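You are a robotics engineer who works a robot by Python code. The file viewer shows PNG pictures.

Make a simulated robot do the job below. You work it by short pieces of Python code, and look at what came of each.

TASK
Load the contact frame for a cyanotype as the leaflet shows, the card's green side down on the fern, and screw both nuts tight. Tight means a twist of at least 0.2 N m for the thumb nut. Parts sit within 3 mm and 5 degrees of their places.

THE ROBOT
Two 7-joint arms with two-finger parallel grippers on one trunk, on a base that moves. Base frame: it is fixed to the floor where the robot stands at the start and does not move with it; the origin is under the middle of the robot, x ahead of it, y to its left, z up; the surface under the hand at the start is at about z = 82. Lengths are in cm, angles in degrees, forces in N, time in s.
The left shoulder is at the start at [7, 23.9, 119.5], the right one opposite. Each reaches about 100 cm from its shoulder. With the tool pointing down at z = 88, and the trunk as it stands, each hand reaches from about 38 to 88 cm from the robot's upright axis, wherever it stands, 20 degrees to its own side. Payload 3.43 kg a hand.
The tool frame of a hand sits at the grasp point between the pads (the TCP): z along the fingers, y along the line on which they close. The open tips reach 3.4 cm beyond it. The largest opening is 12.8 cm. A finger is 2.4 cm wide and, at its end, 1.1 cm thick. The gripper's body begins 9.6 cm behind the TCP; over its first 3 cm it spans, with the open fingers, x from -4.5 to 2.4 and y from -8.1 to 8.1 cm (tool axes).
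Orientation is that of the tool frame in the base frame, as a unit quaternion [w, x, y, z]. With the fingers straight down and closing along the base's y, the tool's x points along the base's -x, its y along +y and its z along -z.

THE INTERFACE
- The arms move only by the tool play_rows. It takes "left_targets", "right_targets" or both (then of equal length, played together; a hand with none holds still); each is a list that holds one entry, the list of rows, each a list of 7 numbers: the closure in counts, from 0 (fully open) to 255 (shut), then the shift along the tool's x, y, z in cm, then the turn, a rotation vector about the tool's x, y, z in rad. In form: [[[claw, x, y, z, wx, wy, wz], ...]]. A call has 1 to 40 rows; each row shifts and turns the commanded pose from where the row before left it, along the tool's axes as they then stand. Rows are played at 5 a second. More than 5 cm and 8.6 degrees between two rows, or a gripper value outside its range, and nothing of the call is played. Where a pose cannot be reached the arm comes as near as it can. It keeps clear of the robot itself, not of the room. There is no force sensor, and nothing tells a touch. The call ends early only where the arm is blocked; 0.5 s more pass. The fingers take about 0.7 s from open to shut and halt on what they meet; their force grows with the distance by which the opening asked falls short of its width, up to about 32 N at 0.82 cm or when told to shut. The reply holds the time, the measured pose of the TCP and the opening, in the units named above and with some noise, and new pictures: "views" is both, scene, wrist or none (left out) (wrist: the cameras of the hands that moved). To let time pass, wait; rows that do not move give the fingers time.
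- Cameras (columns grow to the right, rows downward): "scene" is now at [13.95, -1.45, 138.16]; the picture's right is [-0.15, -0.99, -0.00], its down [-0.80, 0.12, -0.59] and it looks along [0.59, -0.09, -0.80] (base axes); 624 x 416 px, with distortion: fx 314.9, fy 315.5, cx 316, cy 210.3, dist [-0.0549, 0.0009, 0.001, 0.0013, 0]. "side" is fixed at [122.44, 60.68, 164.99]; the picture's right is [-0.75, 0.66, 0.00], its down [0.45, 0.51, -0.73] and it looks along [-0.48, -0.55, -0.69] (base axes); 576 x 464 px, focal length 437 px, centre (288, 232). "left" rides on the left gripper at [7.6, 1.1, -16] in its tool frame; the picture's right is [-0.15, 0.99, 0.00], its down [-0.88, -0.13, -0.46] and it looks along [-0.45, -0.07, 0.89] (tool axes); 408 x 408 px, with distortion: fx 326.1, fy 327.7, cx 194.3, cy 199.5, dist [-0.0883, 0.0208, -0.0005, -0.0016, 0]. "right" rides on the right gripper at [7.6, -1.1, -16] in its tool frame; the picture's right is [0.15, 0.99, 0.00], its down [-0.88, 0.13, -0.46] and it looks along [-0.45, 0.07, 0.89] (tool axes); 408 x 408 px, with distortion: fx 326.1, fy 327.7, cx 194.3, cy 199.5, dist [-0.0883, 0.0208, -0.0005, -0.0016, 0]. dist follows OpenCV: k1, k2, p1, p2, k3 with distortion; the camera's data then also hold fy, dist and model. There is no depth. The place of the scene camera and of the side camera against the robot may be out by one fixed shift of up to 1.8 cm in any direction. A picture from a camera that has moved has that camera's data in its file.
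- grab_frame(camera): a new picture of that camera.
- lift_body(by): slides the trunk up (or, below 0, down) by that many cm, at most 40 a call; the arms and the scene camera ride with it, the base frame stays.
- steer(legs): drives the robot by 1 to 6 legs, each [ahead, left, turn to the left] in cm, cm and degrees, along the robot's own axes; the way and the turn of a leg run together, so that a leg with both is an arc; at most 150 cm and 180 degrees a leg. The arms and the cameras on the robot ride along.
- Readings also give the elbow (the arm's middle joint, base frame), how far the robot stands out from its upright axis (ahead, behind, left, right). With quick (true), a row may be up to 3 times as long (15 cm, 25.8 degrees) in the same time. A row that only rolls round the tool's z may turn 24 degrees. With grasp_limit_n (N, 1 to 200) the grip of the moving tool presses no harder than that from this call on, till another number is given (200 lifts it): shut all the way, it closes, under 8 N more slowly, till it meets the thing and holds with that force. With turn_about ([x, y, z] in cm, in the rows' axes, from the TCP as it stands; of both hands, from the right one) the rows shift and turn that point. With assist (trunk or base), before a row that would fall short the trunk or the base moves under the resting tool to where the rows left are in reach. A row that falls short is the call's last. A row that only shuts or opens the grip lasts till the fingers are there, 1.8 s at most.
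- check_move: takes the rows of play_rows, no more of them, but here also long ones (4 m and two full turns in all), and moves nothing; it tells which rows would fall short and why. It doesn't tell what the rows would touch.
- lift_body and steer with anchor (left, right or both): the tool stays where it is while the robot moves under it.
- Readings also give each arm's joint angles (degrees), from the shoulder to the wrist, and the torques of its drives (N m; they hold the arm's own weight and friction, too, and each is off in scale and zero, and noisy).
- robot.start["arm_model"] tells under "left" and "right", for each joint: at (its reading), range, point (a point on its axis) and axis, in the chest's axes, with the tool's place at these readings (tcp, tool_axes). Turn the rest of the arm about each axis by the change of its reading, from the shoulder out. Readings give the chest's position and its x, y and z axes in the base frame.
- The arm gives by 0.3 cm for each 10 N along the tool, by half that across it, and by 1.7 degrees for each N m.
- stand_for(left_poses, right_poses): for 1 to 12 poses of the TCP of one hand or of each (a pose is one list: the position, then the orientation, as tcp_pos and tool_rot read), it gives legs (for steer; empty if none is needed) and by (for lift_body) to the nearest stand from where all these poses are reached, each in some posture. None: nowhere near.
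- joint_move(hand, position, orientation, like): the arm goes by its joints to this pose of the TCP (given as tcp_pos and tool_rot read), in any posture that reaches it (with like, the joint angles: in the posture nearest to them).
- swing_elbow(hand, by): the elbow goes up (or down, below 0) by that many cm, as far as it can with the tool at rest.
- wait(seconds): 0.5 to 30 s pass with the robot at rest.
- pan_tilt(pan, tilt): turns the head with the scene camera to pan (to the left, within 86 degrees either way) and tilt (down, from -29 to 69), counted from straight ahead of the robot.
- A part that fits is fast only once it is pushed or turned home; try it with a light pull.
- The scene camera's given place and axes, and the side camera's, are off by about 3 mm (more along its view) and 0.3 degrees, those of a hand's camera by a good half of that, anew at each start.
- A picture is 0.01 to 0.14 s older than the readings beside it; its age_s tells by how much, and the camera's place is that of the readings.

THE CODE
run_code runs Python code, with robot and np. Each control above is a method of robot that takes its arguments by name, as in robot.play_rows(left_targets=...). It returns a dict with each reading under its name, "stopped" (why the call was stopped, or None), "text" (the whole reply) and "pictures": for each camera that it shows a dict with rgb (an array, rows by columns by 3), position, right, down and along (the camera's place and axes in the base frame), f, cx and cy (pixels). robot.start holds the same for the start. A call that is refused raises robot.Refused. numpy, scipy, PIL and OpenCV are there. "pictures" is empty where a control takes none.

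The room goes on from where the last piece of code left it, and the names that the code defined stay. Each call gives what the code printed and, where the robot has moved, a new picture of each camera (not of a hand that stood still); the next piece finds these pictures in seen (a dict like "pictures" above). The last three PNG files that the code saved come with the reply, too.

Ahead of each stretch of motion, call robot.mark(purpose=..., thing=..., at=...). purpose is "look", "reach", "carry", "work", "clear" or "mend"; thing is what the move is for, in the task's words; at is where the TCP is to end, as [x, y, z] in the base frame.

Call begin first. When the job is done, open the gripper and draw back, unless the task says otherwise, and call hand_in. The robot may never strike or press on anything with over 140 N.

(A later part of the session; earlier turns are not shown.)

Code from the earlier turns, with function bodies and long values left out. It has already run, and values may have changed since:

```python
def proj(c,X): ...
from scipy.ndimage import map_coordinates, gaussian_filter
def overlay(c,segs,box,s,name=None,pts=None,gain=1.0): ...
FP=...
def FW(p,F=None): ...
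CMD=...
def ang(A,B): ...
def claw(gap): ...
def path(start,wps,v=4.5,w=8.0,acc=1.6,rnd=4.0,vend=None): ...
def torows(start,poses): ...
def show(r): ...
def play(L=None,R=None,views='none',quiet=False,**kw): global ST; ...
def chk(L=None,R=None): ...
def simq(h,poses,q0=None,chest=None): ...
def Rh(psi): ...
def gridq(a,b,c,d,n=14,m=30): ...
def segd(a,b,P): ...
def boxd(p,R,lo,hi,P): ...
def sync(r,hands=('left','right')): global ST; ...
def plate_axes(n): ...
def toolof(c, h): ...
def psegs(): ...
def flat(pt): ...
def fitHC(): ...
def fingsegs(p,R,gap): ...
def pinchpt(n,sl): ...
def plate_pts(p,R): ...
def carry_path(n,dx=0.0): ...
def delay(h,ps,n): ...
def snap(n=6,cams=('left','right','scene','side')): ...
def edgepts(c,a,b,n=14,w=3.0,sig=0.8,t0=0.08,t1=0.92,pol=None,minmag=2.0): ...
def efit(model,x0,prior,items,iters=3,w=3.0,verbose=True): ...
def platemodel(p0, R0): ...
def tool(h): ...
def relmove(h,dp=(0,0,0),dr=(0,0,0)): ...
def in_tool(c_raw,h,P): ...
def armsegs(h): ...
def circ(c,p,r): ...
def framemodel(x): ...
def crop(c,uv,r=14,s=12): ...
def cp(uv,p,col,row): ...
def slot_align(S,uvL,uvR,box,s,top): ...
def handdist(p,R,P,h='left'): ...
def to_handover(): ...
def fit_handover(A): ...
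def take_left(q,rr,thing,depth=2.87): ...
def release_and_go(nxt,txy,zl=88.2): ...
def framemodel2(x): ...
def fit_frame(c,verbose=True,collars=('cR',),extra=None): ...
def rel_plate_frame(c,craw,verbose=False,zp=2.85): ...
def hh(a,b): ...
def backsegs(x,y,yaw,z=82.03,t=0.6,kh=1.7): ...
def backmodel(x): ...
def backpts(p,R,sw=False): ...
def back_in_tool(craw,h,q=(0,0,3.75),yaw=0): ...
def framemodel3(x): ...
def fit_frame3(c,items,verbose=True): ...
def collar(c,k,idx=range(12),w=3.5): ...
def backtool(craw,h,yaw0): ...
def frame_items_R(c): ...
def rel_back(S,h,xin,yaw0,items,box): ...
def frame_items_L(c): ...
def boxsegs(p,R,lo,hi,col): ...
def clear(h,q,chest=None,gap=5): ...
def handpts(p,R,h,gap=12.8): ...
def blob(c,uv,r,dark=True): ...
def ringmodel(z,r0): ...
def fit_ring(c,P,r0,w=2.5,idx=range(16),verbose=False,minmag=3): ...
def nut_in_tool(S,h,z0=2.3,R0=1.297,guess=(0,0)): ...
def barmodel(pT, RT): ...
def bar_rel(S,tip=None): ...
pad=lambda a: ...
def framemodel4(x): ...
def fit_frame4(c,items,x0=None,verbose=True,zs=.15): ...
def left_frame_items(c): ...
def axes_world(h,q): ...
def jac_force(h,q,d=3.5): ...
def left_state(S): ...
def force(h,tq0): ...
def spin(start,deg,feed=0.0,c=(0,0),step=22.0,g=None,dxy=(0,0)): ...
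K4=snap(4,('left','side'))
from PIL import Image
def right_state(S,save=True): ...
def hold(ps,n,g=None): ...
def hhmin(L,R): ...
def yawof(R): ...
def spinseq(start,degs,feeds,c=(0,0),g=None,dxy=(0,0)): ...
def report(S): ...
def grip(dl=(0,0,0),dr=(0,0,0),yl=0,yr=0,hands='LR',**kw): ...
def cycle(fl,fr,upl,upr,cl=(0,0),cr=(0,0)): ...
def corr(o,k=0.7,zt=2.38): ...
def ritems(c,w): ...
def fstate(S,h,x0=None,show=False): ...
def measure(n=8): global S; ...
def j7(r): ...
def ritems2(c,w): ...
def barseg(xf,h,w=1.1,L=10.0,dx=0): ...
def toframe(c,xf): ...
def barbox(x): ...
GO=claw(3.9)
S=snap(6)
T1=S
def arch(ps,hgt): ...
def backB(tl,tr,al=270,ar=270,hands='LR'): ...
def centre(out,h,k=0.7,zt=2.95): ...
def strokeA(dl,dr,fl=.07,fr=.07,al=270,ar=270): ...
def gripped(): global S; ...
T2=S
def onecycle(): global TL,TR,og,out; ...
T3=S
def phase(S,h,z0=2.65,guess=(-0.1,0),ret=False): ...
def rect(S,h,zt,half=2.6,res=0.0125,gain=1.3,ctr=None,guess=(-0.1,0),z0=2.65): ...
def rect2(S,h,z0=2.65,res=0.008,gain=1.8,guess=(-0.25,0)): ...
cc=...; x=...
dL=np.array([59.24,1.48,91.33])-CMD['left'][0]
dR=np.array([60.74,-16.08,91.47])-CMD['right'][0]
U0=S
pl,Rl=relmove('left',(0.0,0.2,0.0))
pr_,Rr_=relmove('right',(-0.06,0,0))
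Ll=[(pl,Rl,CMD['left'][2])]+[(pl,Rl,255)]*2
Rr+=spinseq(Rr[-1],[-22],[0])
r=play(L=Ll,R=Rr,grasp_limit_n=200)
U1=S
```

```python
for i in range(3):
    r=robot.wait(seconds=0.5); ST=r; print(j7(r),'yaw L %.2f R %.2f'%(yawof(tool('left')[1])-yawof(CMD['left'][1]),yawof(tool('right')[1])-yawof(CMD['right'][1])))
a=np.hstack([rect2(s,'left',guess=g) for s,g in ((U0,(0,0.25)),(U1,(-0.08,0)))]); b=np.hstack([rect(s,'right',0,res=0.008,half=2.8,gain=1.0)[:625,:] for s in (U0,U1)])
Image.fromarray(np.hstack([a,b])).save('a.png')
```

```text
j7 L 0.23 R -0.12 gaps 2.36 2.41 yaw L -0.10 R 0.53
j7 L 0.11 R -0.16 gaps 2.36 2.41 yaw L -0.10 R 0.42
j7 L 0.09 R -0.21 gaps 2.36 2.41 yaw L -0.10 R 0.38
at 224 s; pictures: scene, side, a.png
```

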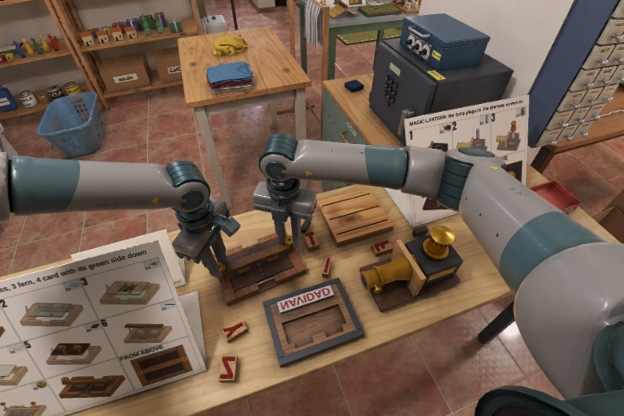

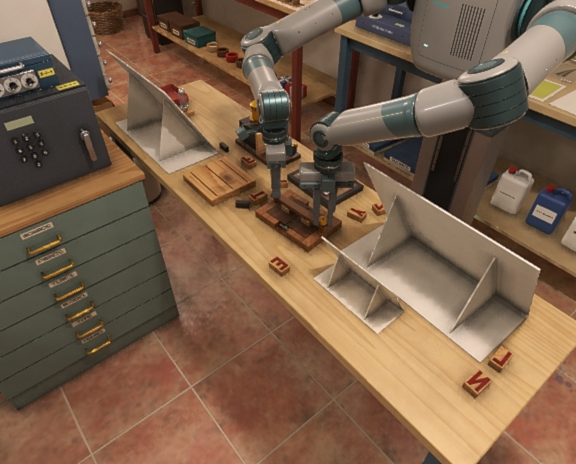

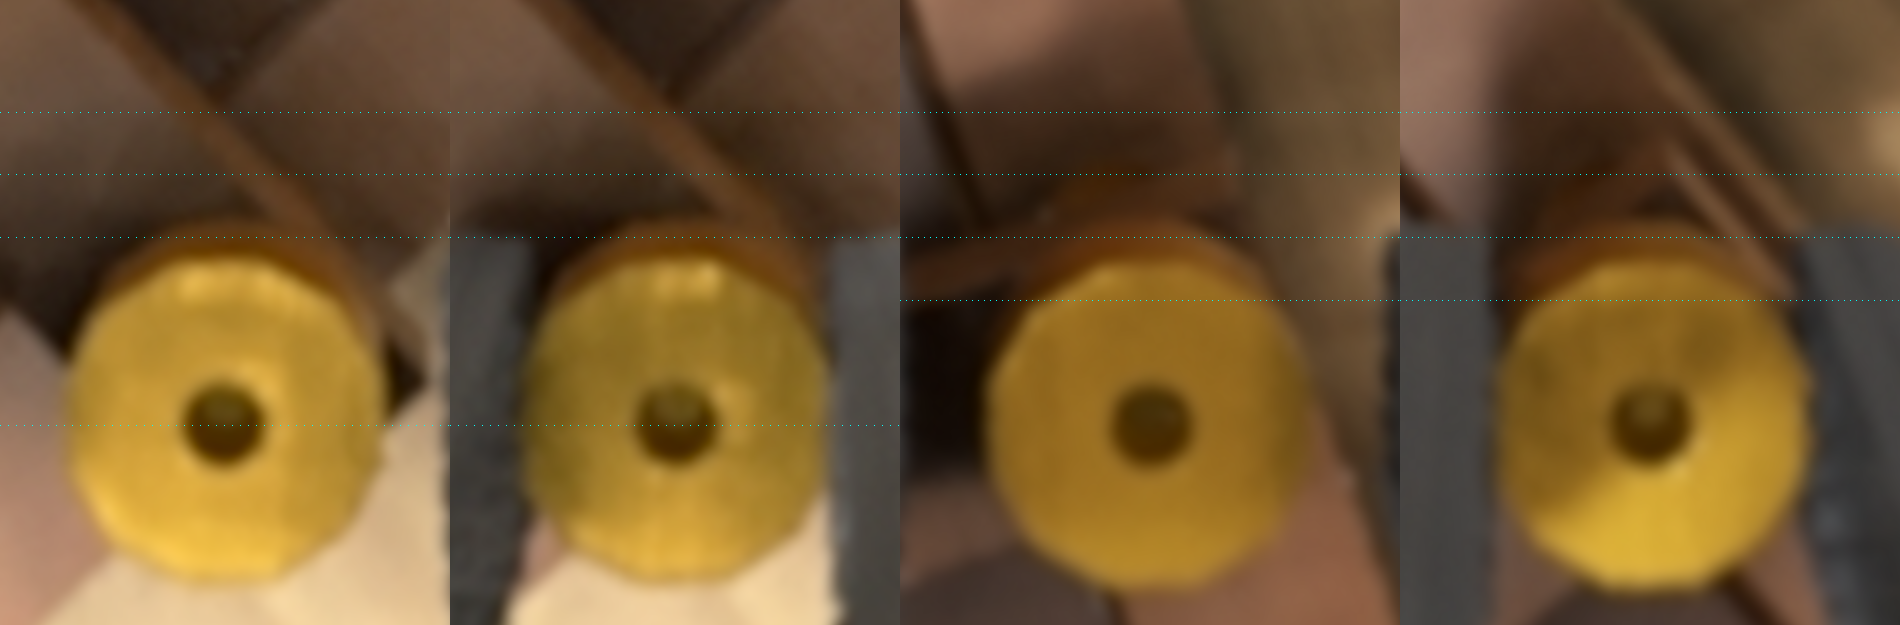

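```python
def phase2(S,h,z0=2.65,guess=(-0.1,0),rng=((122,238),)):
    import io,contextlib
    with contextlib.redirect_stdout(io.StringIO()): q,x=nut_in_tool(S,h,z0,guess=guess)
    c=S[h]; pT,RT=toolof(S[h+'_raw'],h)
    Fm=np.stack([gaussian_filter(c['rgb'][...,k].astype(float),0.5) for k in range(3)],-1); Y=(Fm[...,0]+Fm[...,1])/2-Fm[...,2]
    A=np.radians(np.arange(rng[0][0],rng[0][1],1.5)); rs=np.arange(1.08,1.5,0.005); rr=[]
    for a in A:
        P=pT+np.stack([x[0]+rs*np.cos(a),x[1]+rs*np.sin(a),z0+0*rs],1)@RT.T; uv=proj(c,P)
        pr=map_coordinates(Y,[uv[:,1],uv[:,0]],order=1); g=-gaussian_filter(np.gradient(pr),6,mode='nearest'); w=np.maximum(g-0.5*g.max(),0)**2; rr.append((w*rs).sum()/w.sum())
    rr=np.array(rr); M=np.stack([np.cos(12*A),np.sin(12*A)]+[(A-np.pi)**k for k in range(4)],1)
    co=np.linalg.lstsq(M,rr,rcond=None)[0]; ph=np.degrees(np.arctan2(co[1],co[0]))/12; yaw=yawof(RT)
    return 'tool %.1f world %.1f amp %.3f'%(ph%30,(yaw-ph)%30,np.hypot(co[0],co[1]))
for nm,s,g in(('T3',T3,(-.3,0)),('U0',U0,(0,.25)),('U1',U1,(-.1,0))): print(nm,'L',phase2(s,'left',guess=g),'| R',phase2(s,'right'))
def lag(): return 'lag L %.2f R %.2f'%(yawof(tool('left')[1])-yawof(CMD['left'][1]),yawof(tool('right')[1])-yawof(CMD['right'][1]))
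Rr=spinseq(CMD['right'],[-22],[0],c=(-0.1,0))
robot.mark(purpose='work',thing='tighten the right thumb nut',at=[60.3,-16.0,91.1])
r=play(R=Rr); print(j7(r),lag())
for i in range(2):
    r=robot.wait(seconds=0.5); ST=r; print(j7(r),lag())
og=gripped(); U2=S; print('L',phase2(S,'left'),'| R',phase2(S,'right'))
Image.fromarray(np.hstack([rect(s,'right',0,res=0.008,half=2.8,gain=1.0)[:625,:] for s in (U0,U1,U2)])).save('a.png')
```

```text
T3 L tool 1.5 world 8.4 amp 0.011 | R tool 13.4 world 1.6 amp 0.006
U0 L tool 13.2 world 6.8 amp 0.013 | R tool 13.6 world 1.5 amp 0.015
U1 L tool 7.4 world 12.5 amp 0.009 | R tool 12.9 world 11.2 amp 0.008
left [59.19  1.7  91.19] err [ 0.1   0.09 -0.14] [-0.1  -0.05 -0.1 ] gap 2.36 q [89.9, 12.1, -118.6, 90.6, -90.7, 61.2, -51.4] elb [49.81, 30.31, 131.37] tq [23.58, 0.43, 6.88, -0.26, 0.43, 0.18, 0.21]
right [ 60.27 -15.92  91.06] err [-0.38  0.17 -0.41] [0.01 0.26 0.85] gap 2.48 q [61.0, 31.7, -74.3, 96.3, -114.4, 92.1, 118.9] elb [40.45, -44.02, 115.07] tq [25.18, 0.61, 9.55, 1.39, -0.09, -0.12, -0.02]
t 224.5 stopped None chest [0.69, -0.07, 132.94]
j7 L 0.21 R -0.02 gaps 2.36 2.48 lag L -0.10 R 0.85
j7 L 0.06 R -0.19 gaps 2.35 2.48 lag L -0.10 R 0.49
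j7 L 0.04 R -0.17 gaps 2.35 2.48 lag L -0.10 R 0.43
at z0 [-0.089  0.001  1.295  0.322] by size [-0.103 -0.001  2.682]
at z0 [ 0.    -0.008  1.267  0.341] by size [-0.178  0.019  3.088]
L tool 5.6 world 14.3 amp 0.012 | R tool 5.7 world 25.7 amp 0.013
at 225 s; pictures: scene, right, side, a.png
```

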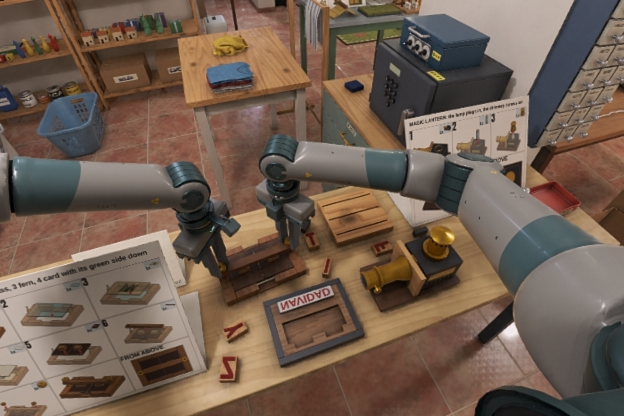

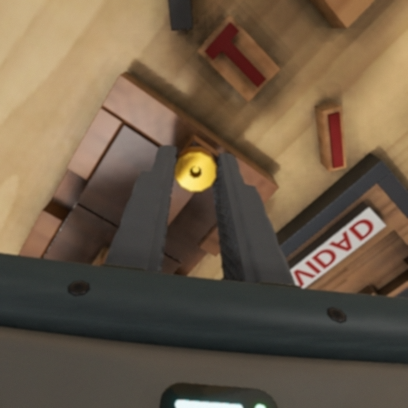

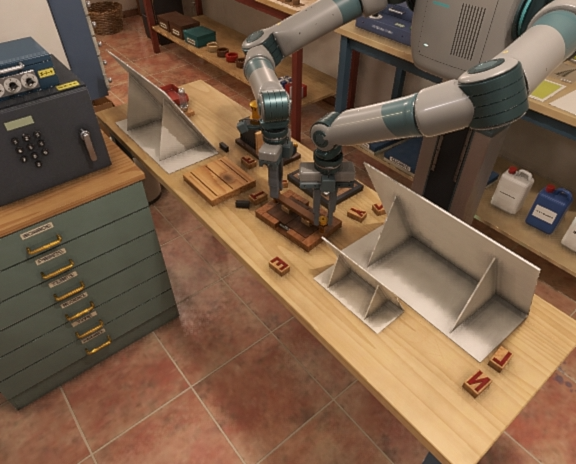

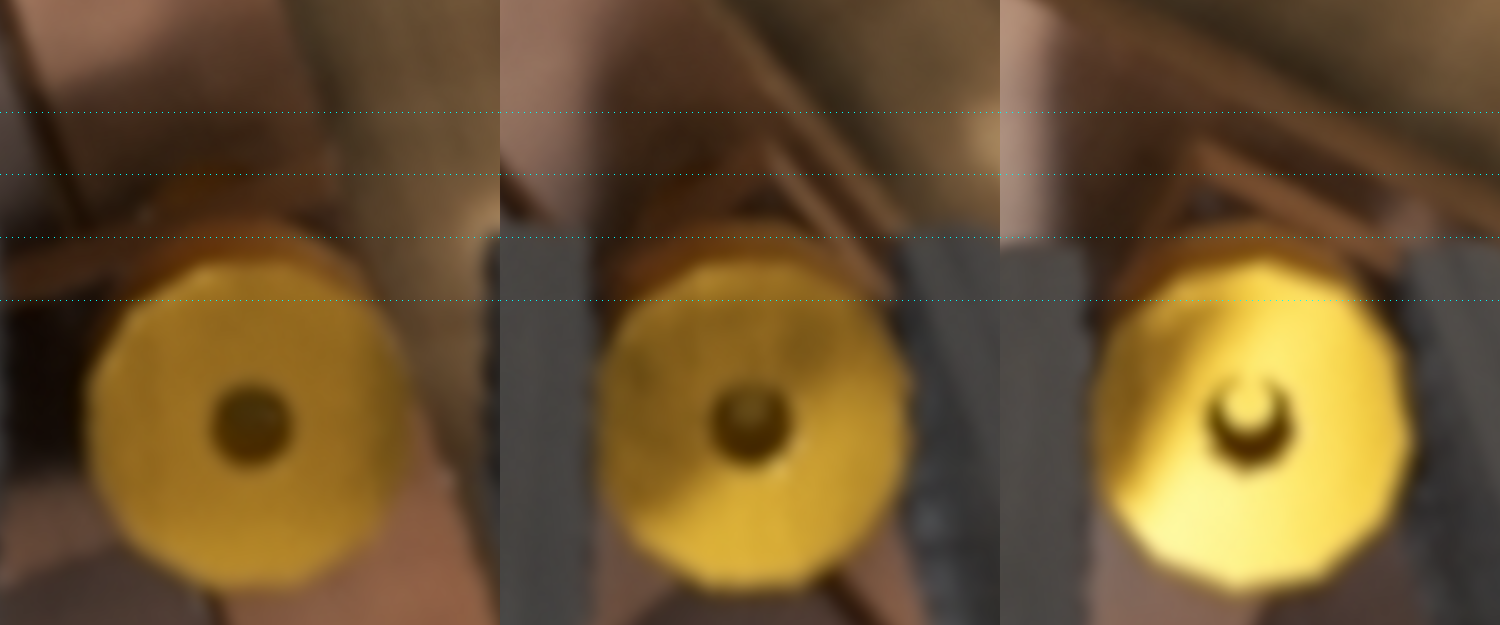

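```python
Rr=spinseq(CMD['right'],[-18,-40],[0,0],c=(-0.03,0))
robot.mark(purpose='work',thing='tighten the right thumb nut',at=[60.3,-16.0,91.1])
r=play(R=Rr); print(j7(r),lag())
r=robot.wait(seconds=0.5); ST=r; print(j7(r),lag())
og=gripped(); U3=S; print('L',phase2(S,'left'),'| R',phase2(S,'right'),phase(S,'right'))
Image.fromarray(np.hstack([rect(s,'right',0,res=0.008,half=2.8,gain=1.0)[:625,:] for s in (U1,U2,U3)])).save('a.png')
```

```text
left [59.18  1.68 91.19] err [ 0.09  0.07 -0.14] [-0.21 -0.1  -0.2 ] gap 2.35 q [89.9, 12.1, -118.6, 90.5, -90.7, 61.2, -51.5] elb [49.59, 30.02, 131.48] tq [24.39, -0.31, 6.67, -1.53, 0.55, 0.28, 0.2]
right [ 60.23 -15.97  91.07] err [-0.4   0.12 -0.4 ] [-0.09 -0.07  0.97] gap 2.34 q [57.1, 30.8, -68.4, 96.7, -117.8, 95.8, 157.0] elb [39.7, -43.52, 113.01] tq [23.9, 0.63, 9.33, 1.56, 0.1, -0.05, 0.1]
t 226.5 stopped None chest [0.69, -0.08, 132.94]
j7 L 0.20 R 0.10 gaps 2.35 2.34 lag L -0.20 R 0.97
j7 L -0.07 R -0.07 gaps 2.35 2.34 lag L -0.10 R 0.65
at z0 [-0.089 -0.     1.294  0.321] by size [-0.105 -0.002  2.689]
at z0 [-0.017 -0.011  1.266  0.369] by size [-0.202  0.018  3.106]
L tool 5.6 world 14.3 amp 0.011 | R tool 5.5 world 16.1 amp 0.008 (np.float64(4.8), np.float64(16.9), np.float64(0.022), np.float64(81.6))
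at 227 s; pictures: scene, right, side, a.png
```

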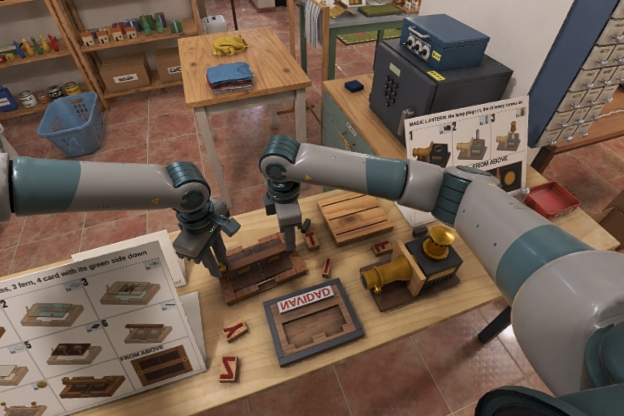

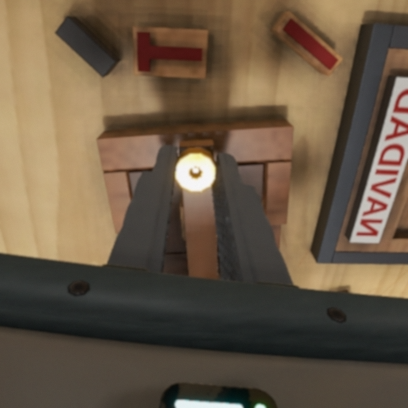

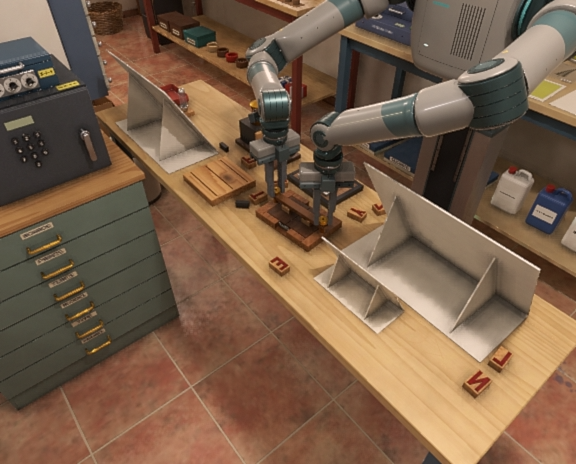

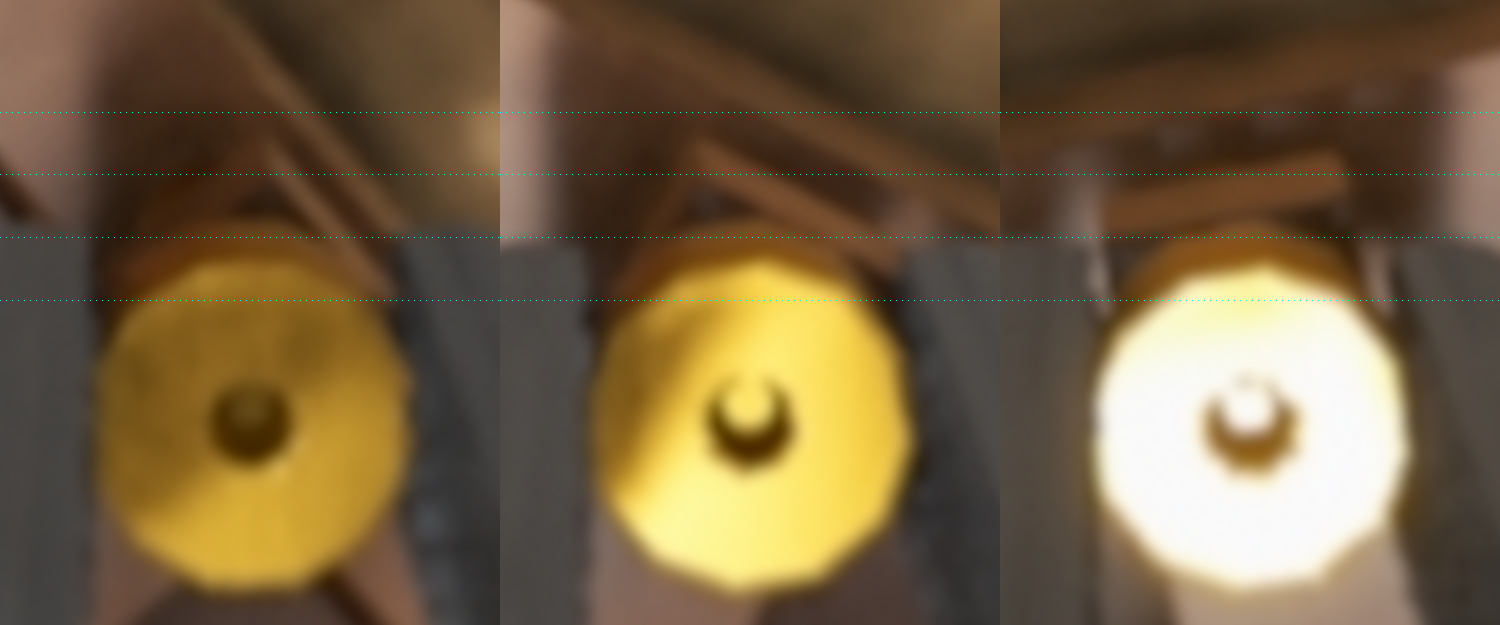

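```python
Ll=spinseq(CMD['left'],[-22,-44],[0,0],c=(-0.06,0),dxy=(0.03,-0.03))
robot.mark(purpose='work',thing='tighten the left thumb nut',at=[59.1,1.6,91.2])
r=play(L=Ll); print(j7(r),lag())
r=robot.wait(seconds=0.5); ST=r; print(j7(r),lag())
og=gripped(); U4=S; print('L',phase2(S,'left'),phase(S,'left'),'| R',phase2(S,'right'),phase(S,'right'))
Image.fromarray(np.hstack([rect2(s,'left',guess=g) for s,g in ((U0,(0,0.25)),(U3,(-0.08,0)),(U4,(-0.1,0)))])).save('a.png')
```

```text
left [59.1   1.74 91.23] err [ 0.    0.12 -0.1 ] [-0.1  -0.23  1.11] gap 2.34 q [89.8, 11.9, -118.8, 90.5, -91.0, 60.9, -94.0] elb [49.63, 29.91, 131.44] tq [24.56, -0.96, 6.61, 0.28, 0.11, 0.34, -0.52]
right [ 60.23 -15.97  91.07] err [-0.4   0.12 -0.4 ] [-0.09 -0.07  0.4 ] gap 2.34 q [56.9, 30.8, -68.4, 96.4, -117.9, 95.6, 157.4] elb [39.8, -43.28, 113.16] tq [24.67, 1.62, 9.54, 1.47, 0.05, -0.39, -0.29]
t 228.1 stopped None chest [0.7, -0.02, 133.09]
j7 L -0.52 R -0.29 gaps 2.34 2.34 lag L 1.11 R 0.40
j7 L -0.30 R -0.24 gaps 2.34 2.34 lag L 0.31 R 0.40
at z0 [-0.137  0.007  1.251  0.311] by size [-0.418 -0.03   3.328]
at z0 [-0.014 -0.012  1.264  0.373] by size [-0.211  0.019  3.135]
L tool 5.1 world 1.2 amp 0.015 (np.float64(3.5), np.float64(2.8), np.float64(0.027), np.float64(6.3)) | R tool 4.8 world 16.6 amp 0.007 (np.float64(4.5), np.float64(17.0), np.float64(0.023), np.float64(81.4))
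at 229 s; pictures: scene, left, side, a.png
```

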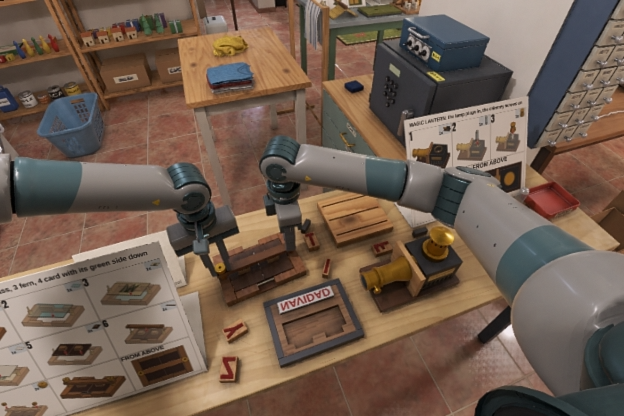

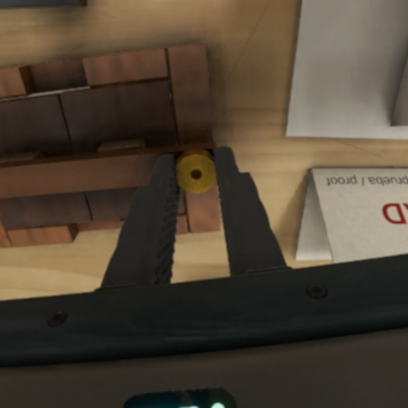

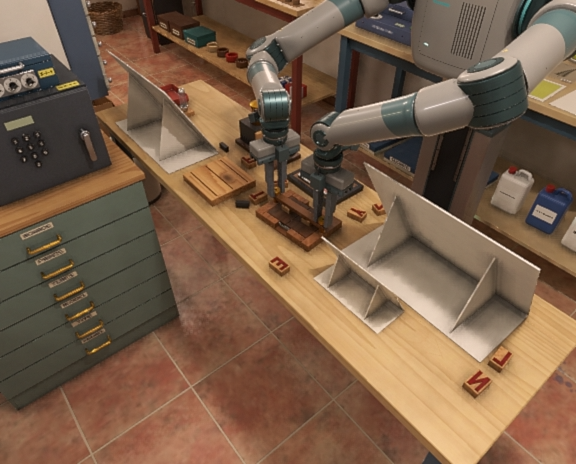

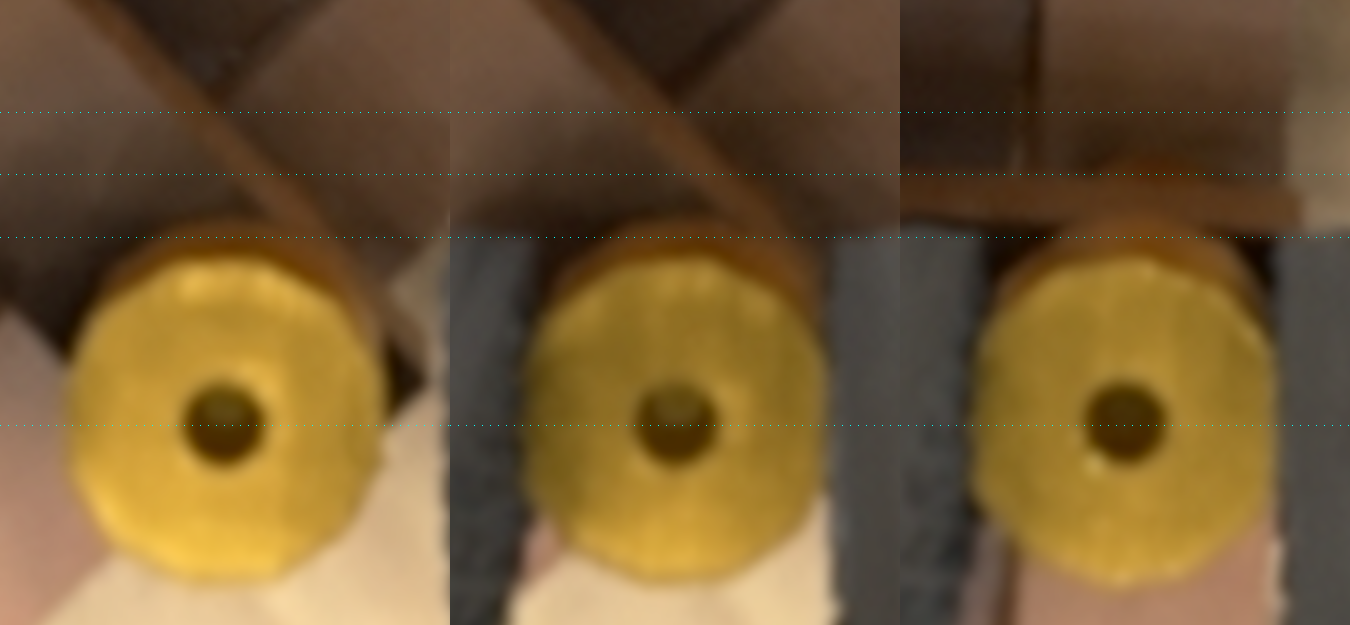

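```python
G1=claw(4.2); G2=claw(8.0)
pl,Rl,_=CMD['left']; pr_,Rr_,_=CMD['right']
Ll=hold(CMD['left'],2,G1); Ll+=path(Ll[-1],[(pl+[0.1,-0.1,3.2],None,G1,2.0),(pl+[-0.2,-2.6,9.5],None,claw(5.5),3.0),(np.array([51,-1.5,107]),None,G2,3.5)],v=3.5,rnd=2.5)
Rr=hold(CMD['right'],2,G1); Rr+=path(Rr[-1],[(pr_+[0,-0.1,3.2],None,G1,2.0),(pr_+[-1,-4.5,9.5],None,claw(5.5),3.0),(np.array([52,-24,106]),None,G2,3.5)],v=3.5,rnd=2.5)
cl=[clear('left',q,gap=12.8*(1-p[2]/255)) for (q,e,J),p in zip(simq('left',Ll),Ll)]; cr=[clear('right',q,gap=8) for q,e,J in simq('right',Rr)]
print(cl); print(min(cr)); print(hhmin(Ll,Rr).min(),len(Ll),len(Rr)); rc=chk(L=Ll,R=Rr)
if min(cl)[0]>=1.8 and min(cr)[0]>3 and 'every row is in reach' in rc['text']:
    robot.mark(purpose='clear',thing='contact frame, both nuts tight',at=[52,-24,106])
    r=play(L=Ll,R=Rr)
```

```text
[(2.7, 'leaflet', 'body'), (2.7, 'leaflet', 'body'), (2.3, 'leaflet', 'body'), (1.7, 'leaflet', 'body'), (2.1, 'leaflet', 'body'), (2.9, 'leaflet', 'body'), (4.0, 'leaflet', 'body'), (5.0, 'leaflet', 'fing'), (4.6, 'leaflet', 'fing'), (4.5, 'leaflet', 'fing'), (4.5, 'leaflet', 'fing')]
(8.3, 'lantern', 'upper')
6.1 11 11
every row is in reach
at 229 s; pictures: scene, side
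```

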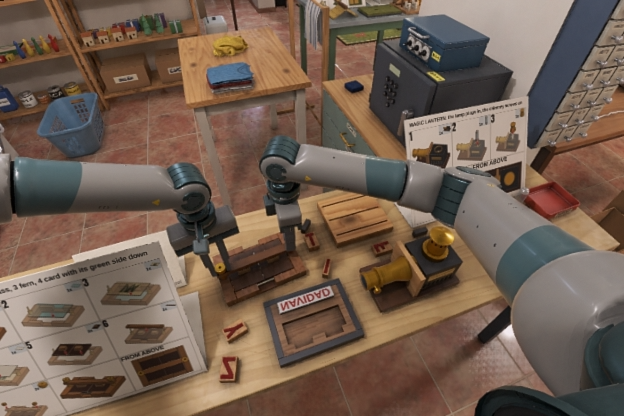

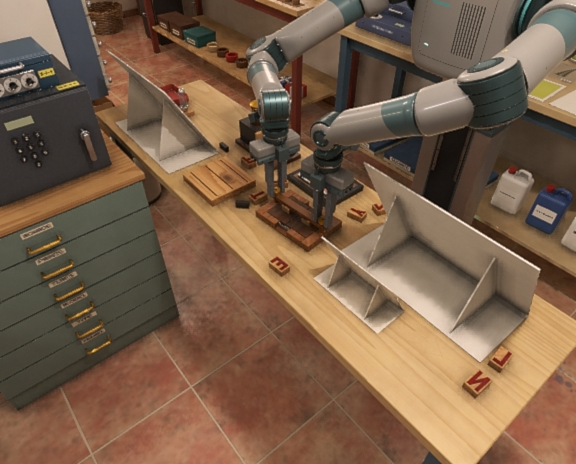

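```python
Ll=hold(CMD['left'],2,G1); Ll+=path(Ll[-1],[(pl+[1.3,0.0,3.0],None,G1,2.0),(pl+[1.0,-2.8,9.5],None,claw(5.5),3.0),(np.array([52,-2.0,107]),None,G2,3.5)],v=3.5,rnd=2.5)
cl=[clear('left',q,gap=12.8*(1-p[2]/255)) for (q,e,J),p in zip(simq('left',Ll),Ll)]
print(cl,hhmin(Ll,Rr).min()); rc=chk(L=Ll,R=Rr)
if min(cl)[0]>=2.2 and 'every row is in reach' in rc['text']:
    robot.mark(purpose='clear',thing='contact frame, both nuts tight',at=[52,-24,106])
    r=play(L=Ll,R=Rr)
    S=snap(8); V=S
    overlay(S['scene'],[],(190,200,340,330),9,'a.png',gain=1.3)
    overlay(S['side'],[],(235,165,365,265),10,'b.png',gain=1.3)
    Image.fromarray(np.hstack([overlay(S[k],[],(0,0,408,300),2,gain=1.3) for k in('left','right')])).save('c.png')
```

```text
[(2.7, 'leaflet', 'body'), (2.7, 'leaflet', 'body'), (2.6, 'leaflet', 'body'), (2.6, 'leaflet', 'body'), (3.0, 'leaflet', 'body'), (3.6, 'leaflet', 'body'), (4.4, 'leaflet', 'body'), (5.5, 'leaflet', 'fing'), (5.1, 'leaflet', 'fing'), (5.0, 'leaflet', 'fing'), (5.0, 'leaflet', 'fing')] 6.1
every row is in reach
left [ 51.96  -1.79 106.91] err [-0.04  0.21 -0.09] [ 0.13 -0.22 -0.16] gap 8.03 q [104.6, 12.1, -111.1, 107.1, -81.3, 69.1, -83.3] elb [48.37, 29.84, 142.14] tq [22.68, 1.4, 8.93, -3.29, 0.12, 0.12, 0.05]
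right [ 51.74 -24.   105.83] err [-0.26  0.   -0.17] [0.   0.   0.08] gap 8.03 q [67.5, 47.0, -65.4, 120.6, -99.7, 104.1, 168.0] elb [36.5, -53.05, 121.76] tq [21.49, 1.48, 9.17, 0.0, 0.07, -0.21, -0.28]
t 232.2 stopped None chest [0.6, -0.03, 132.66]
at 232 s; pictures: scene, right, left, side, a.png, b.png, c.png
```

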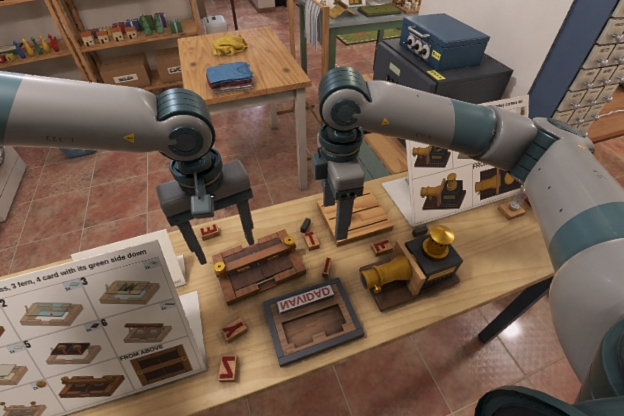

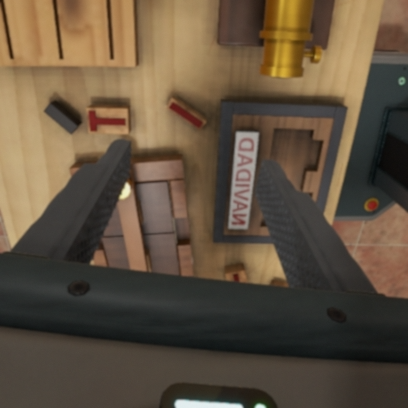

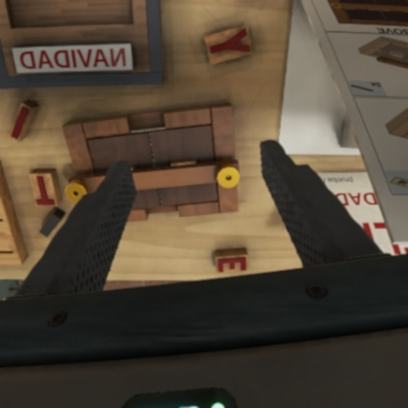

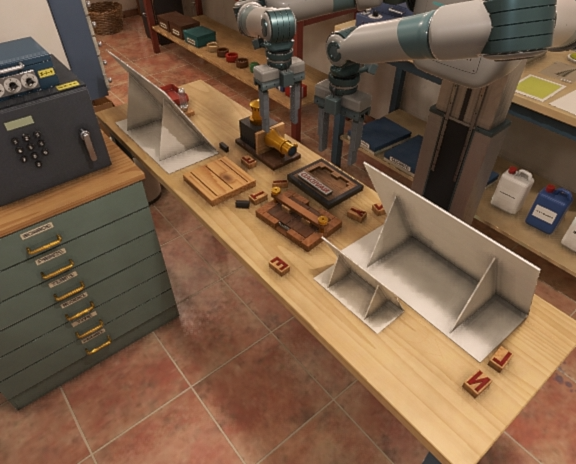

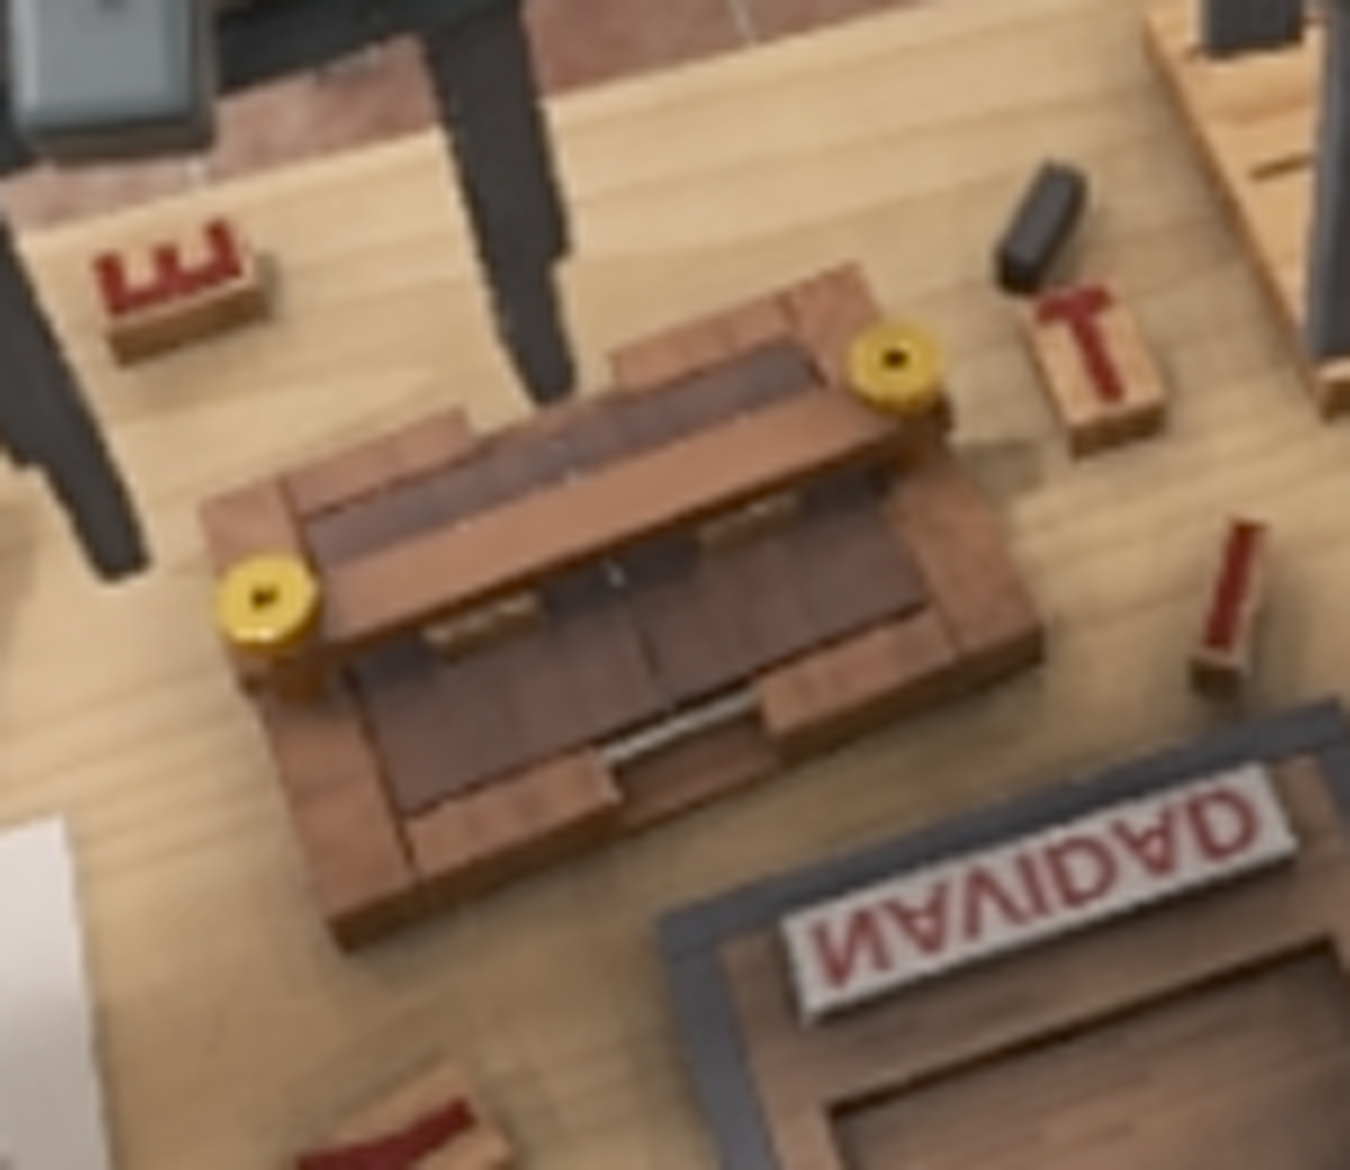

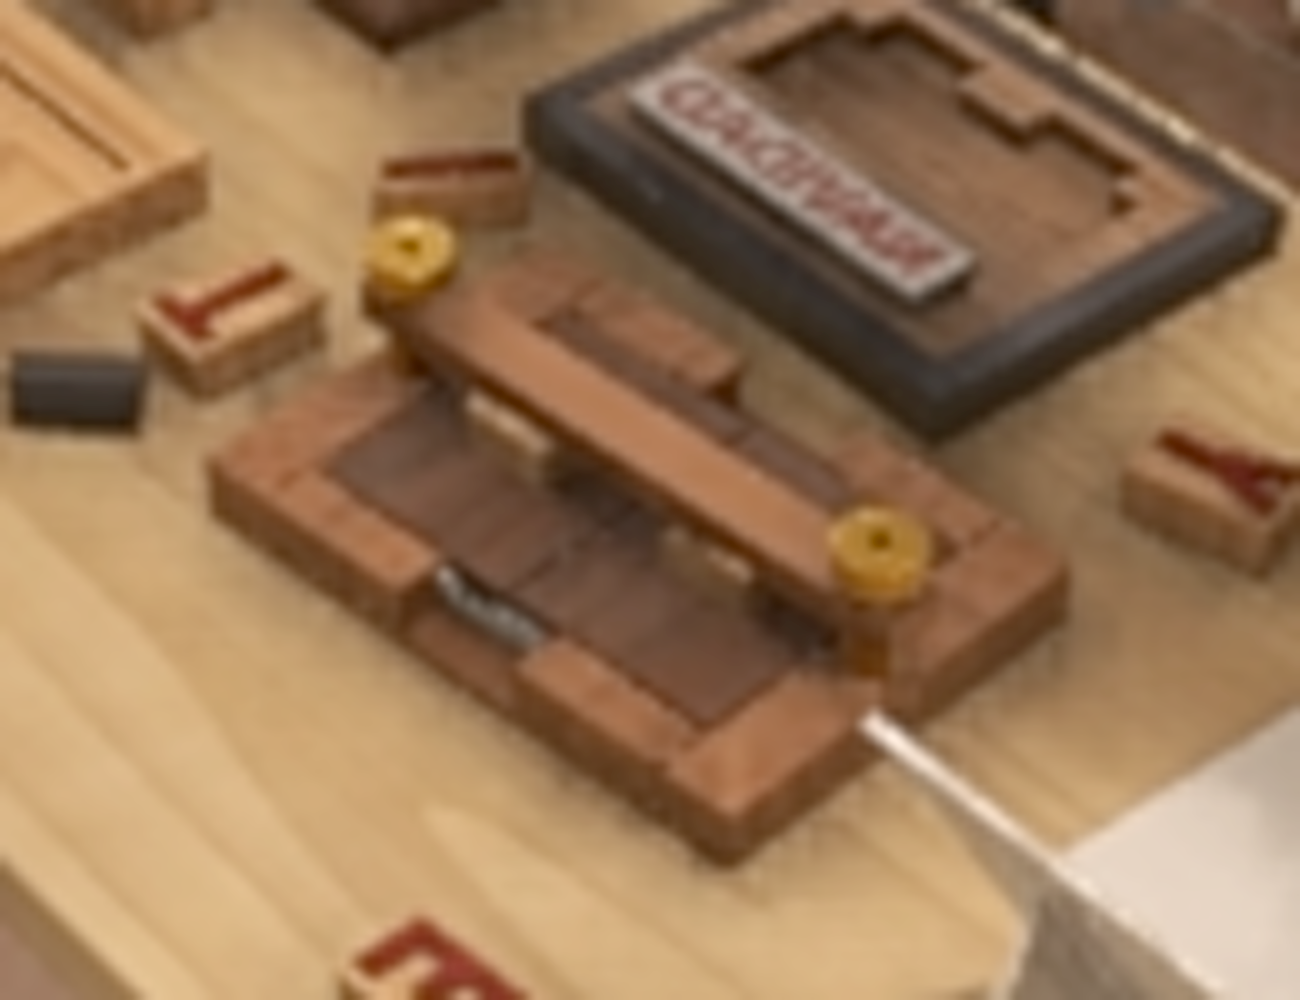

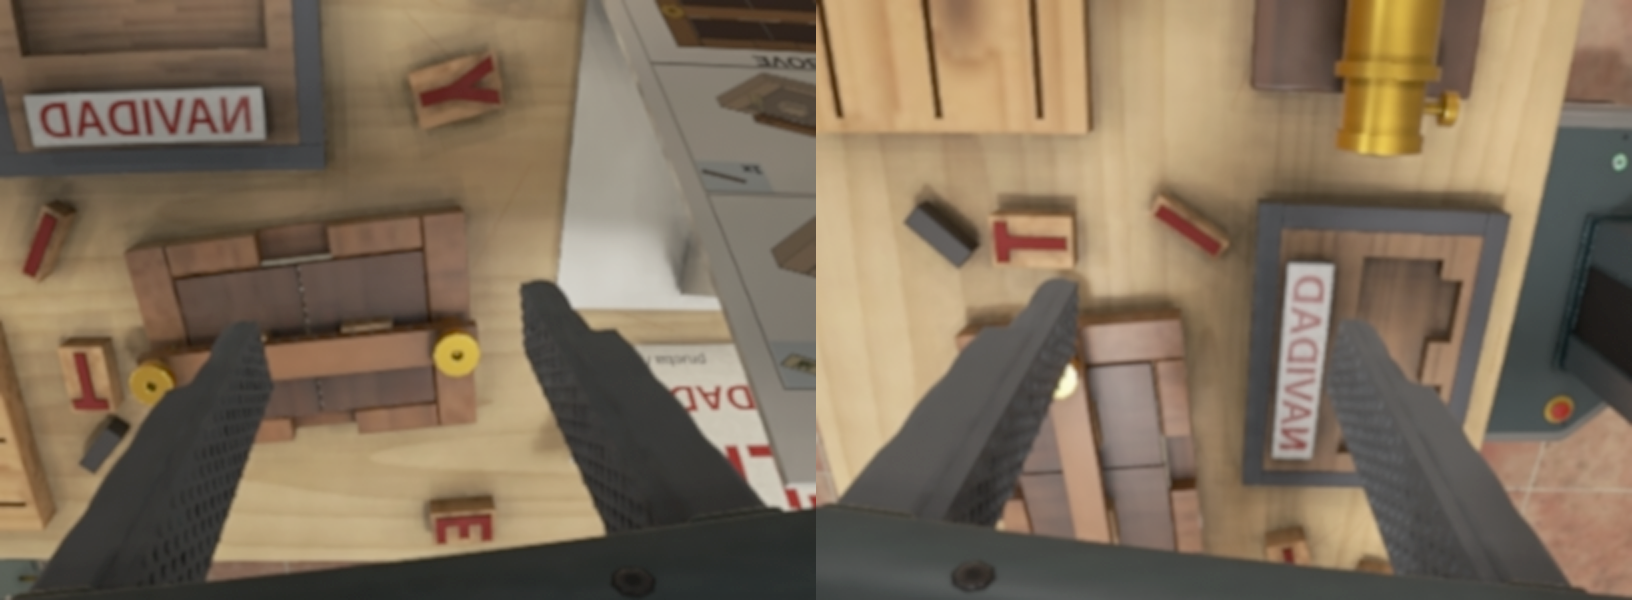

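```python
s0=robot.start['pictures']['side']['rgb'].astype(float); s1=V['side']['rgb'].astype(float)
s0n=s0*s1.mean((0,1))/s0.mean((0,1)); d=np.abs(gaussian_filter(s0n-s1,(0.8,0.8,0))).max(2)
box=(90,30,560,420)
im=np.hstack([s0[box[1]:box[3],box[0]:box[2]],s1[box[1]:box[3],box[0]:box[2]]]).astype(np.uint8)
Image.fromarray(im).resize((im.shape[1]*2,im.shape[0]*2),Image.LANCZOS).save('a.png')
Image.fromarray(np.clip(d[box[1]:box[3],box[0]:box[2]]*4,0,255).astype(np.uint8)).resize((940,780)).save('b.png')
# frame-relative cameras, then nut tops and bar
def fitall(c,x0,names):
    x=np.array(x0,float)
    for k in range(3): x=fit_frame4(c,[(c,n,dict(w=2.5,**kw)) for n,kw in names],x[:4],verbose=False,zs=.03)
    return x
cs=V['scene']; xs_=fitall(cs,[59.7,-7.2,4.3,84.45],[('NL',{}),('NR',{}),('FL',{}),('FR',{}),('R',dict(t0=.05,t1=.4)),('L',dict(t0=.05,t1=.35)),('nNL',dict(n=4)),('nNR',dict(n=4)),('nFL',dict(n=4)),('nFR',dict(n=4))]); print(xs_[:4].round(2))
Cs=toframe(cs,xs_)
for nm,uv,sy in(('L',(190+266.5/9-.5,200+599/9-.5),1),('R',(190+895.5/9-.5,200+361/9-.5),-1)):
    zs=np.arange(3,5.5,.01); e=[np.linalg.norm(proj(Cs,[[0,sy*8.92,z]])[0]-uv) for z in zs]; print(nm,'nut top over rim',zs[np.argmin(e)].round(2),min(e).round(2))
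segs=list(barbox([0,0,0,2.9,0,0,1.1,10.2,0.9]).values())
overlay(Cs,segs,(200,222,310,290),12,'c.png',gain=1.3)
```

```text
[59.57 -7.19  3.76 84.44]
L nut top over rim 4.26 0.04
R nut top over rim 4.22 0.33
at 232 s; pictures: a.png, b.png, c.png
```

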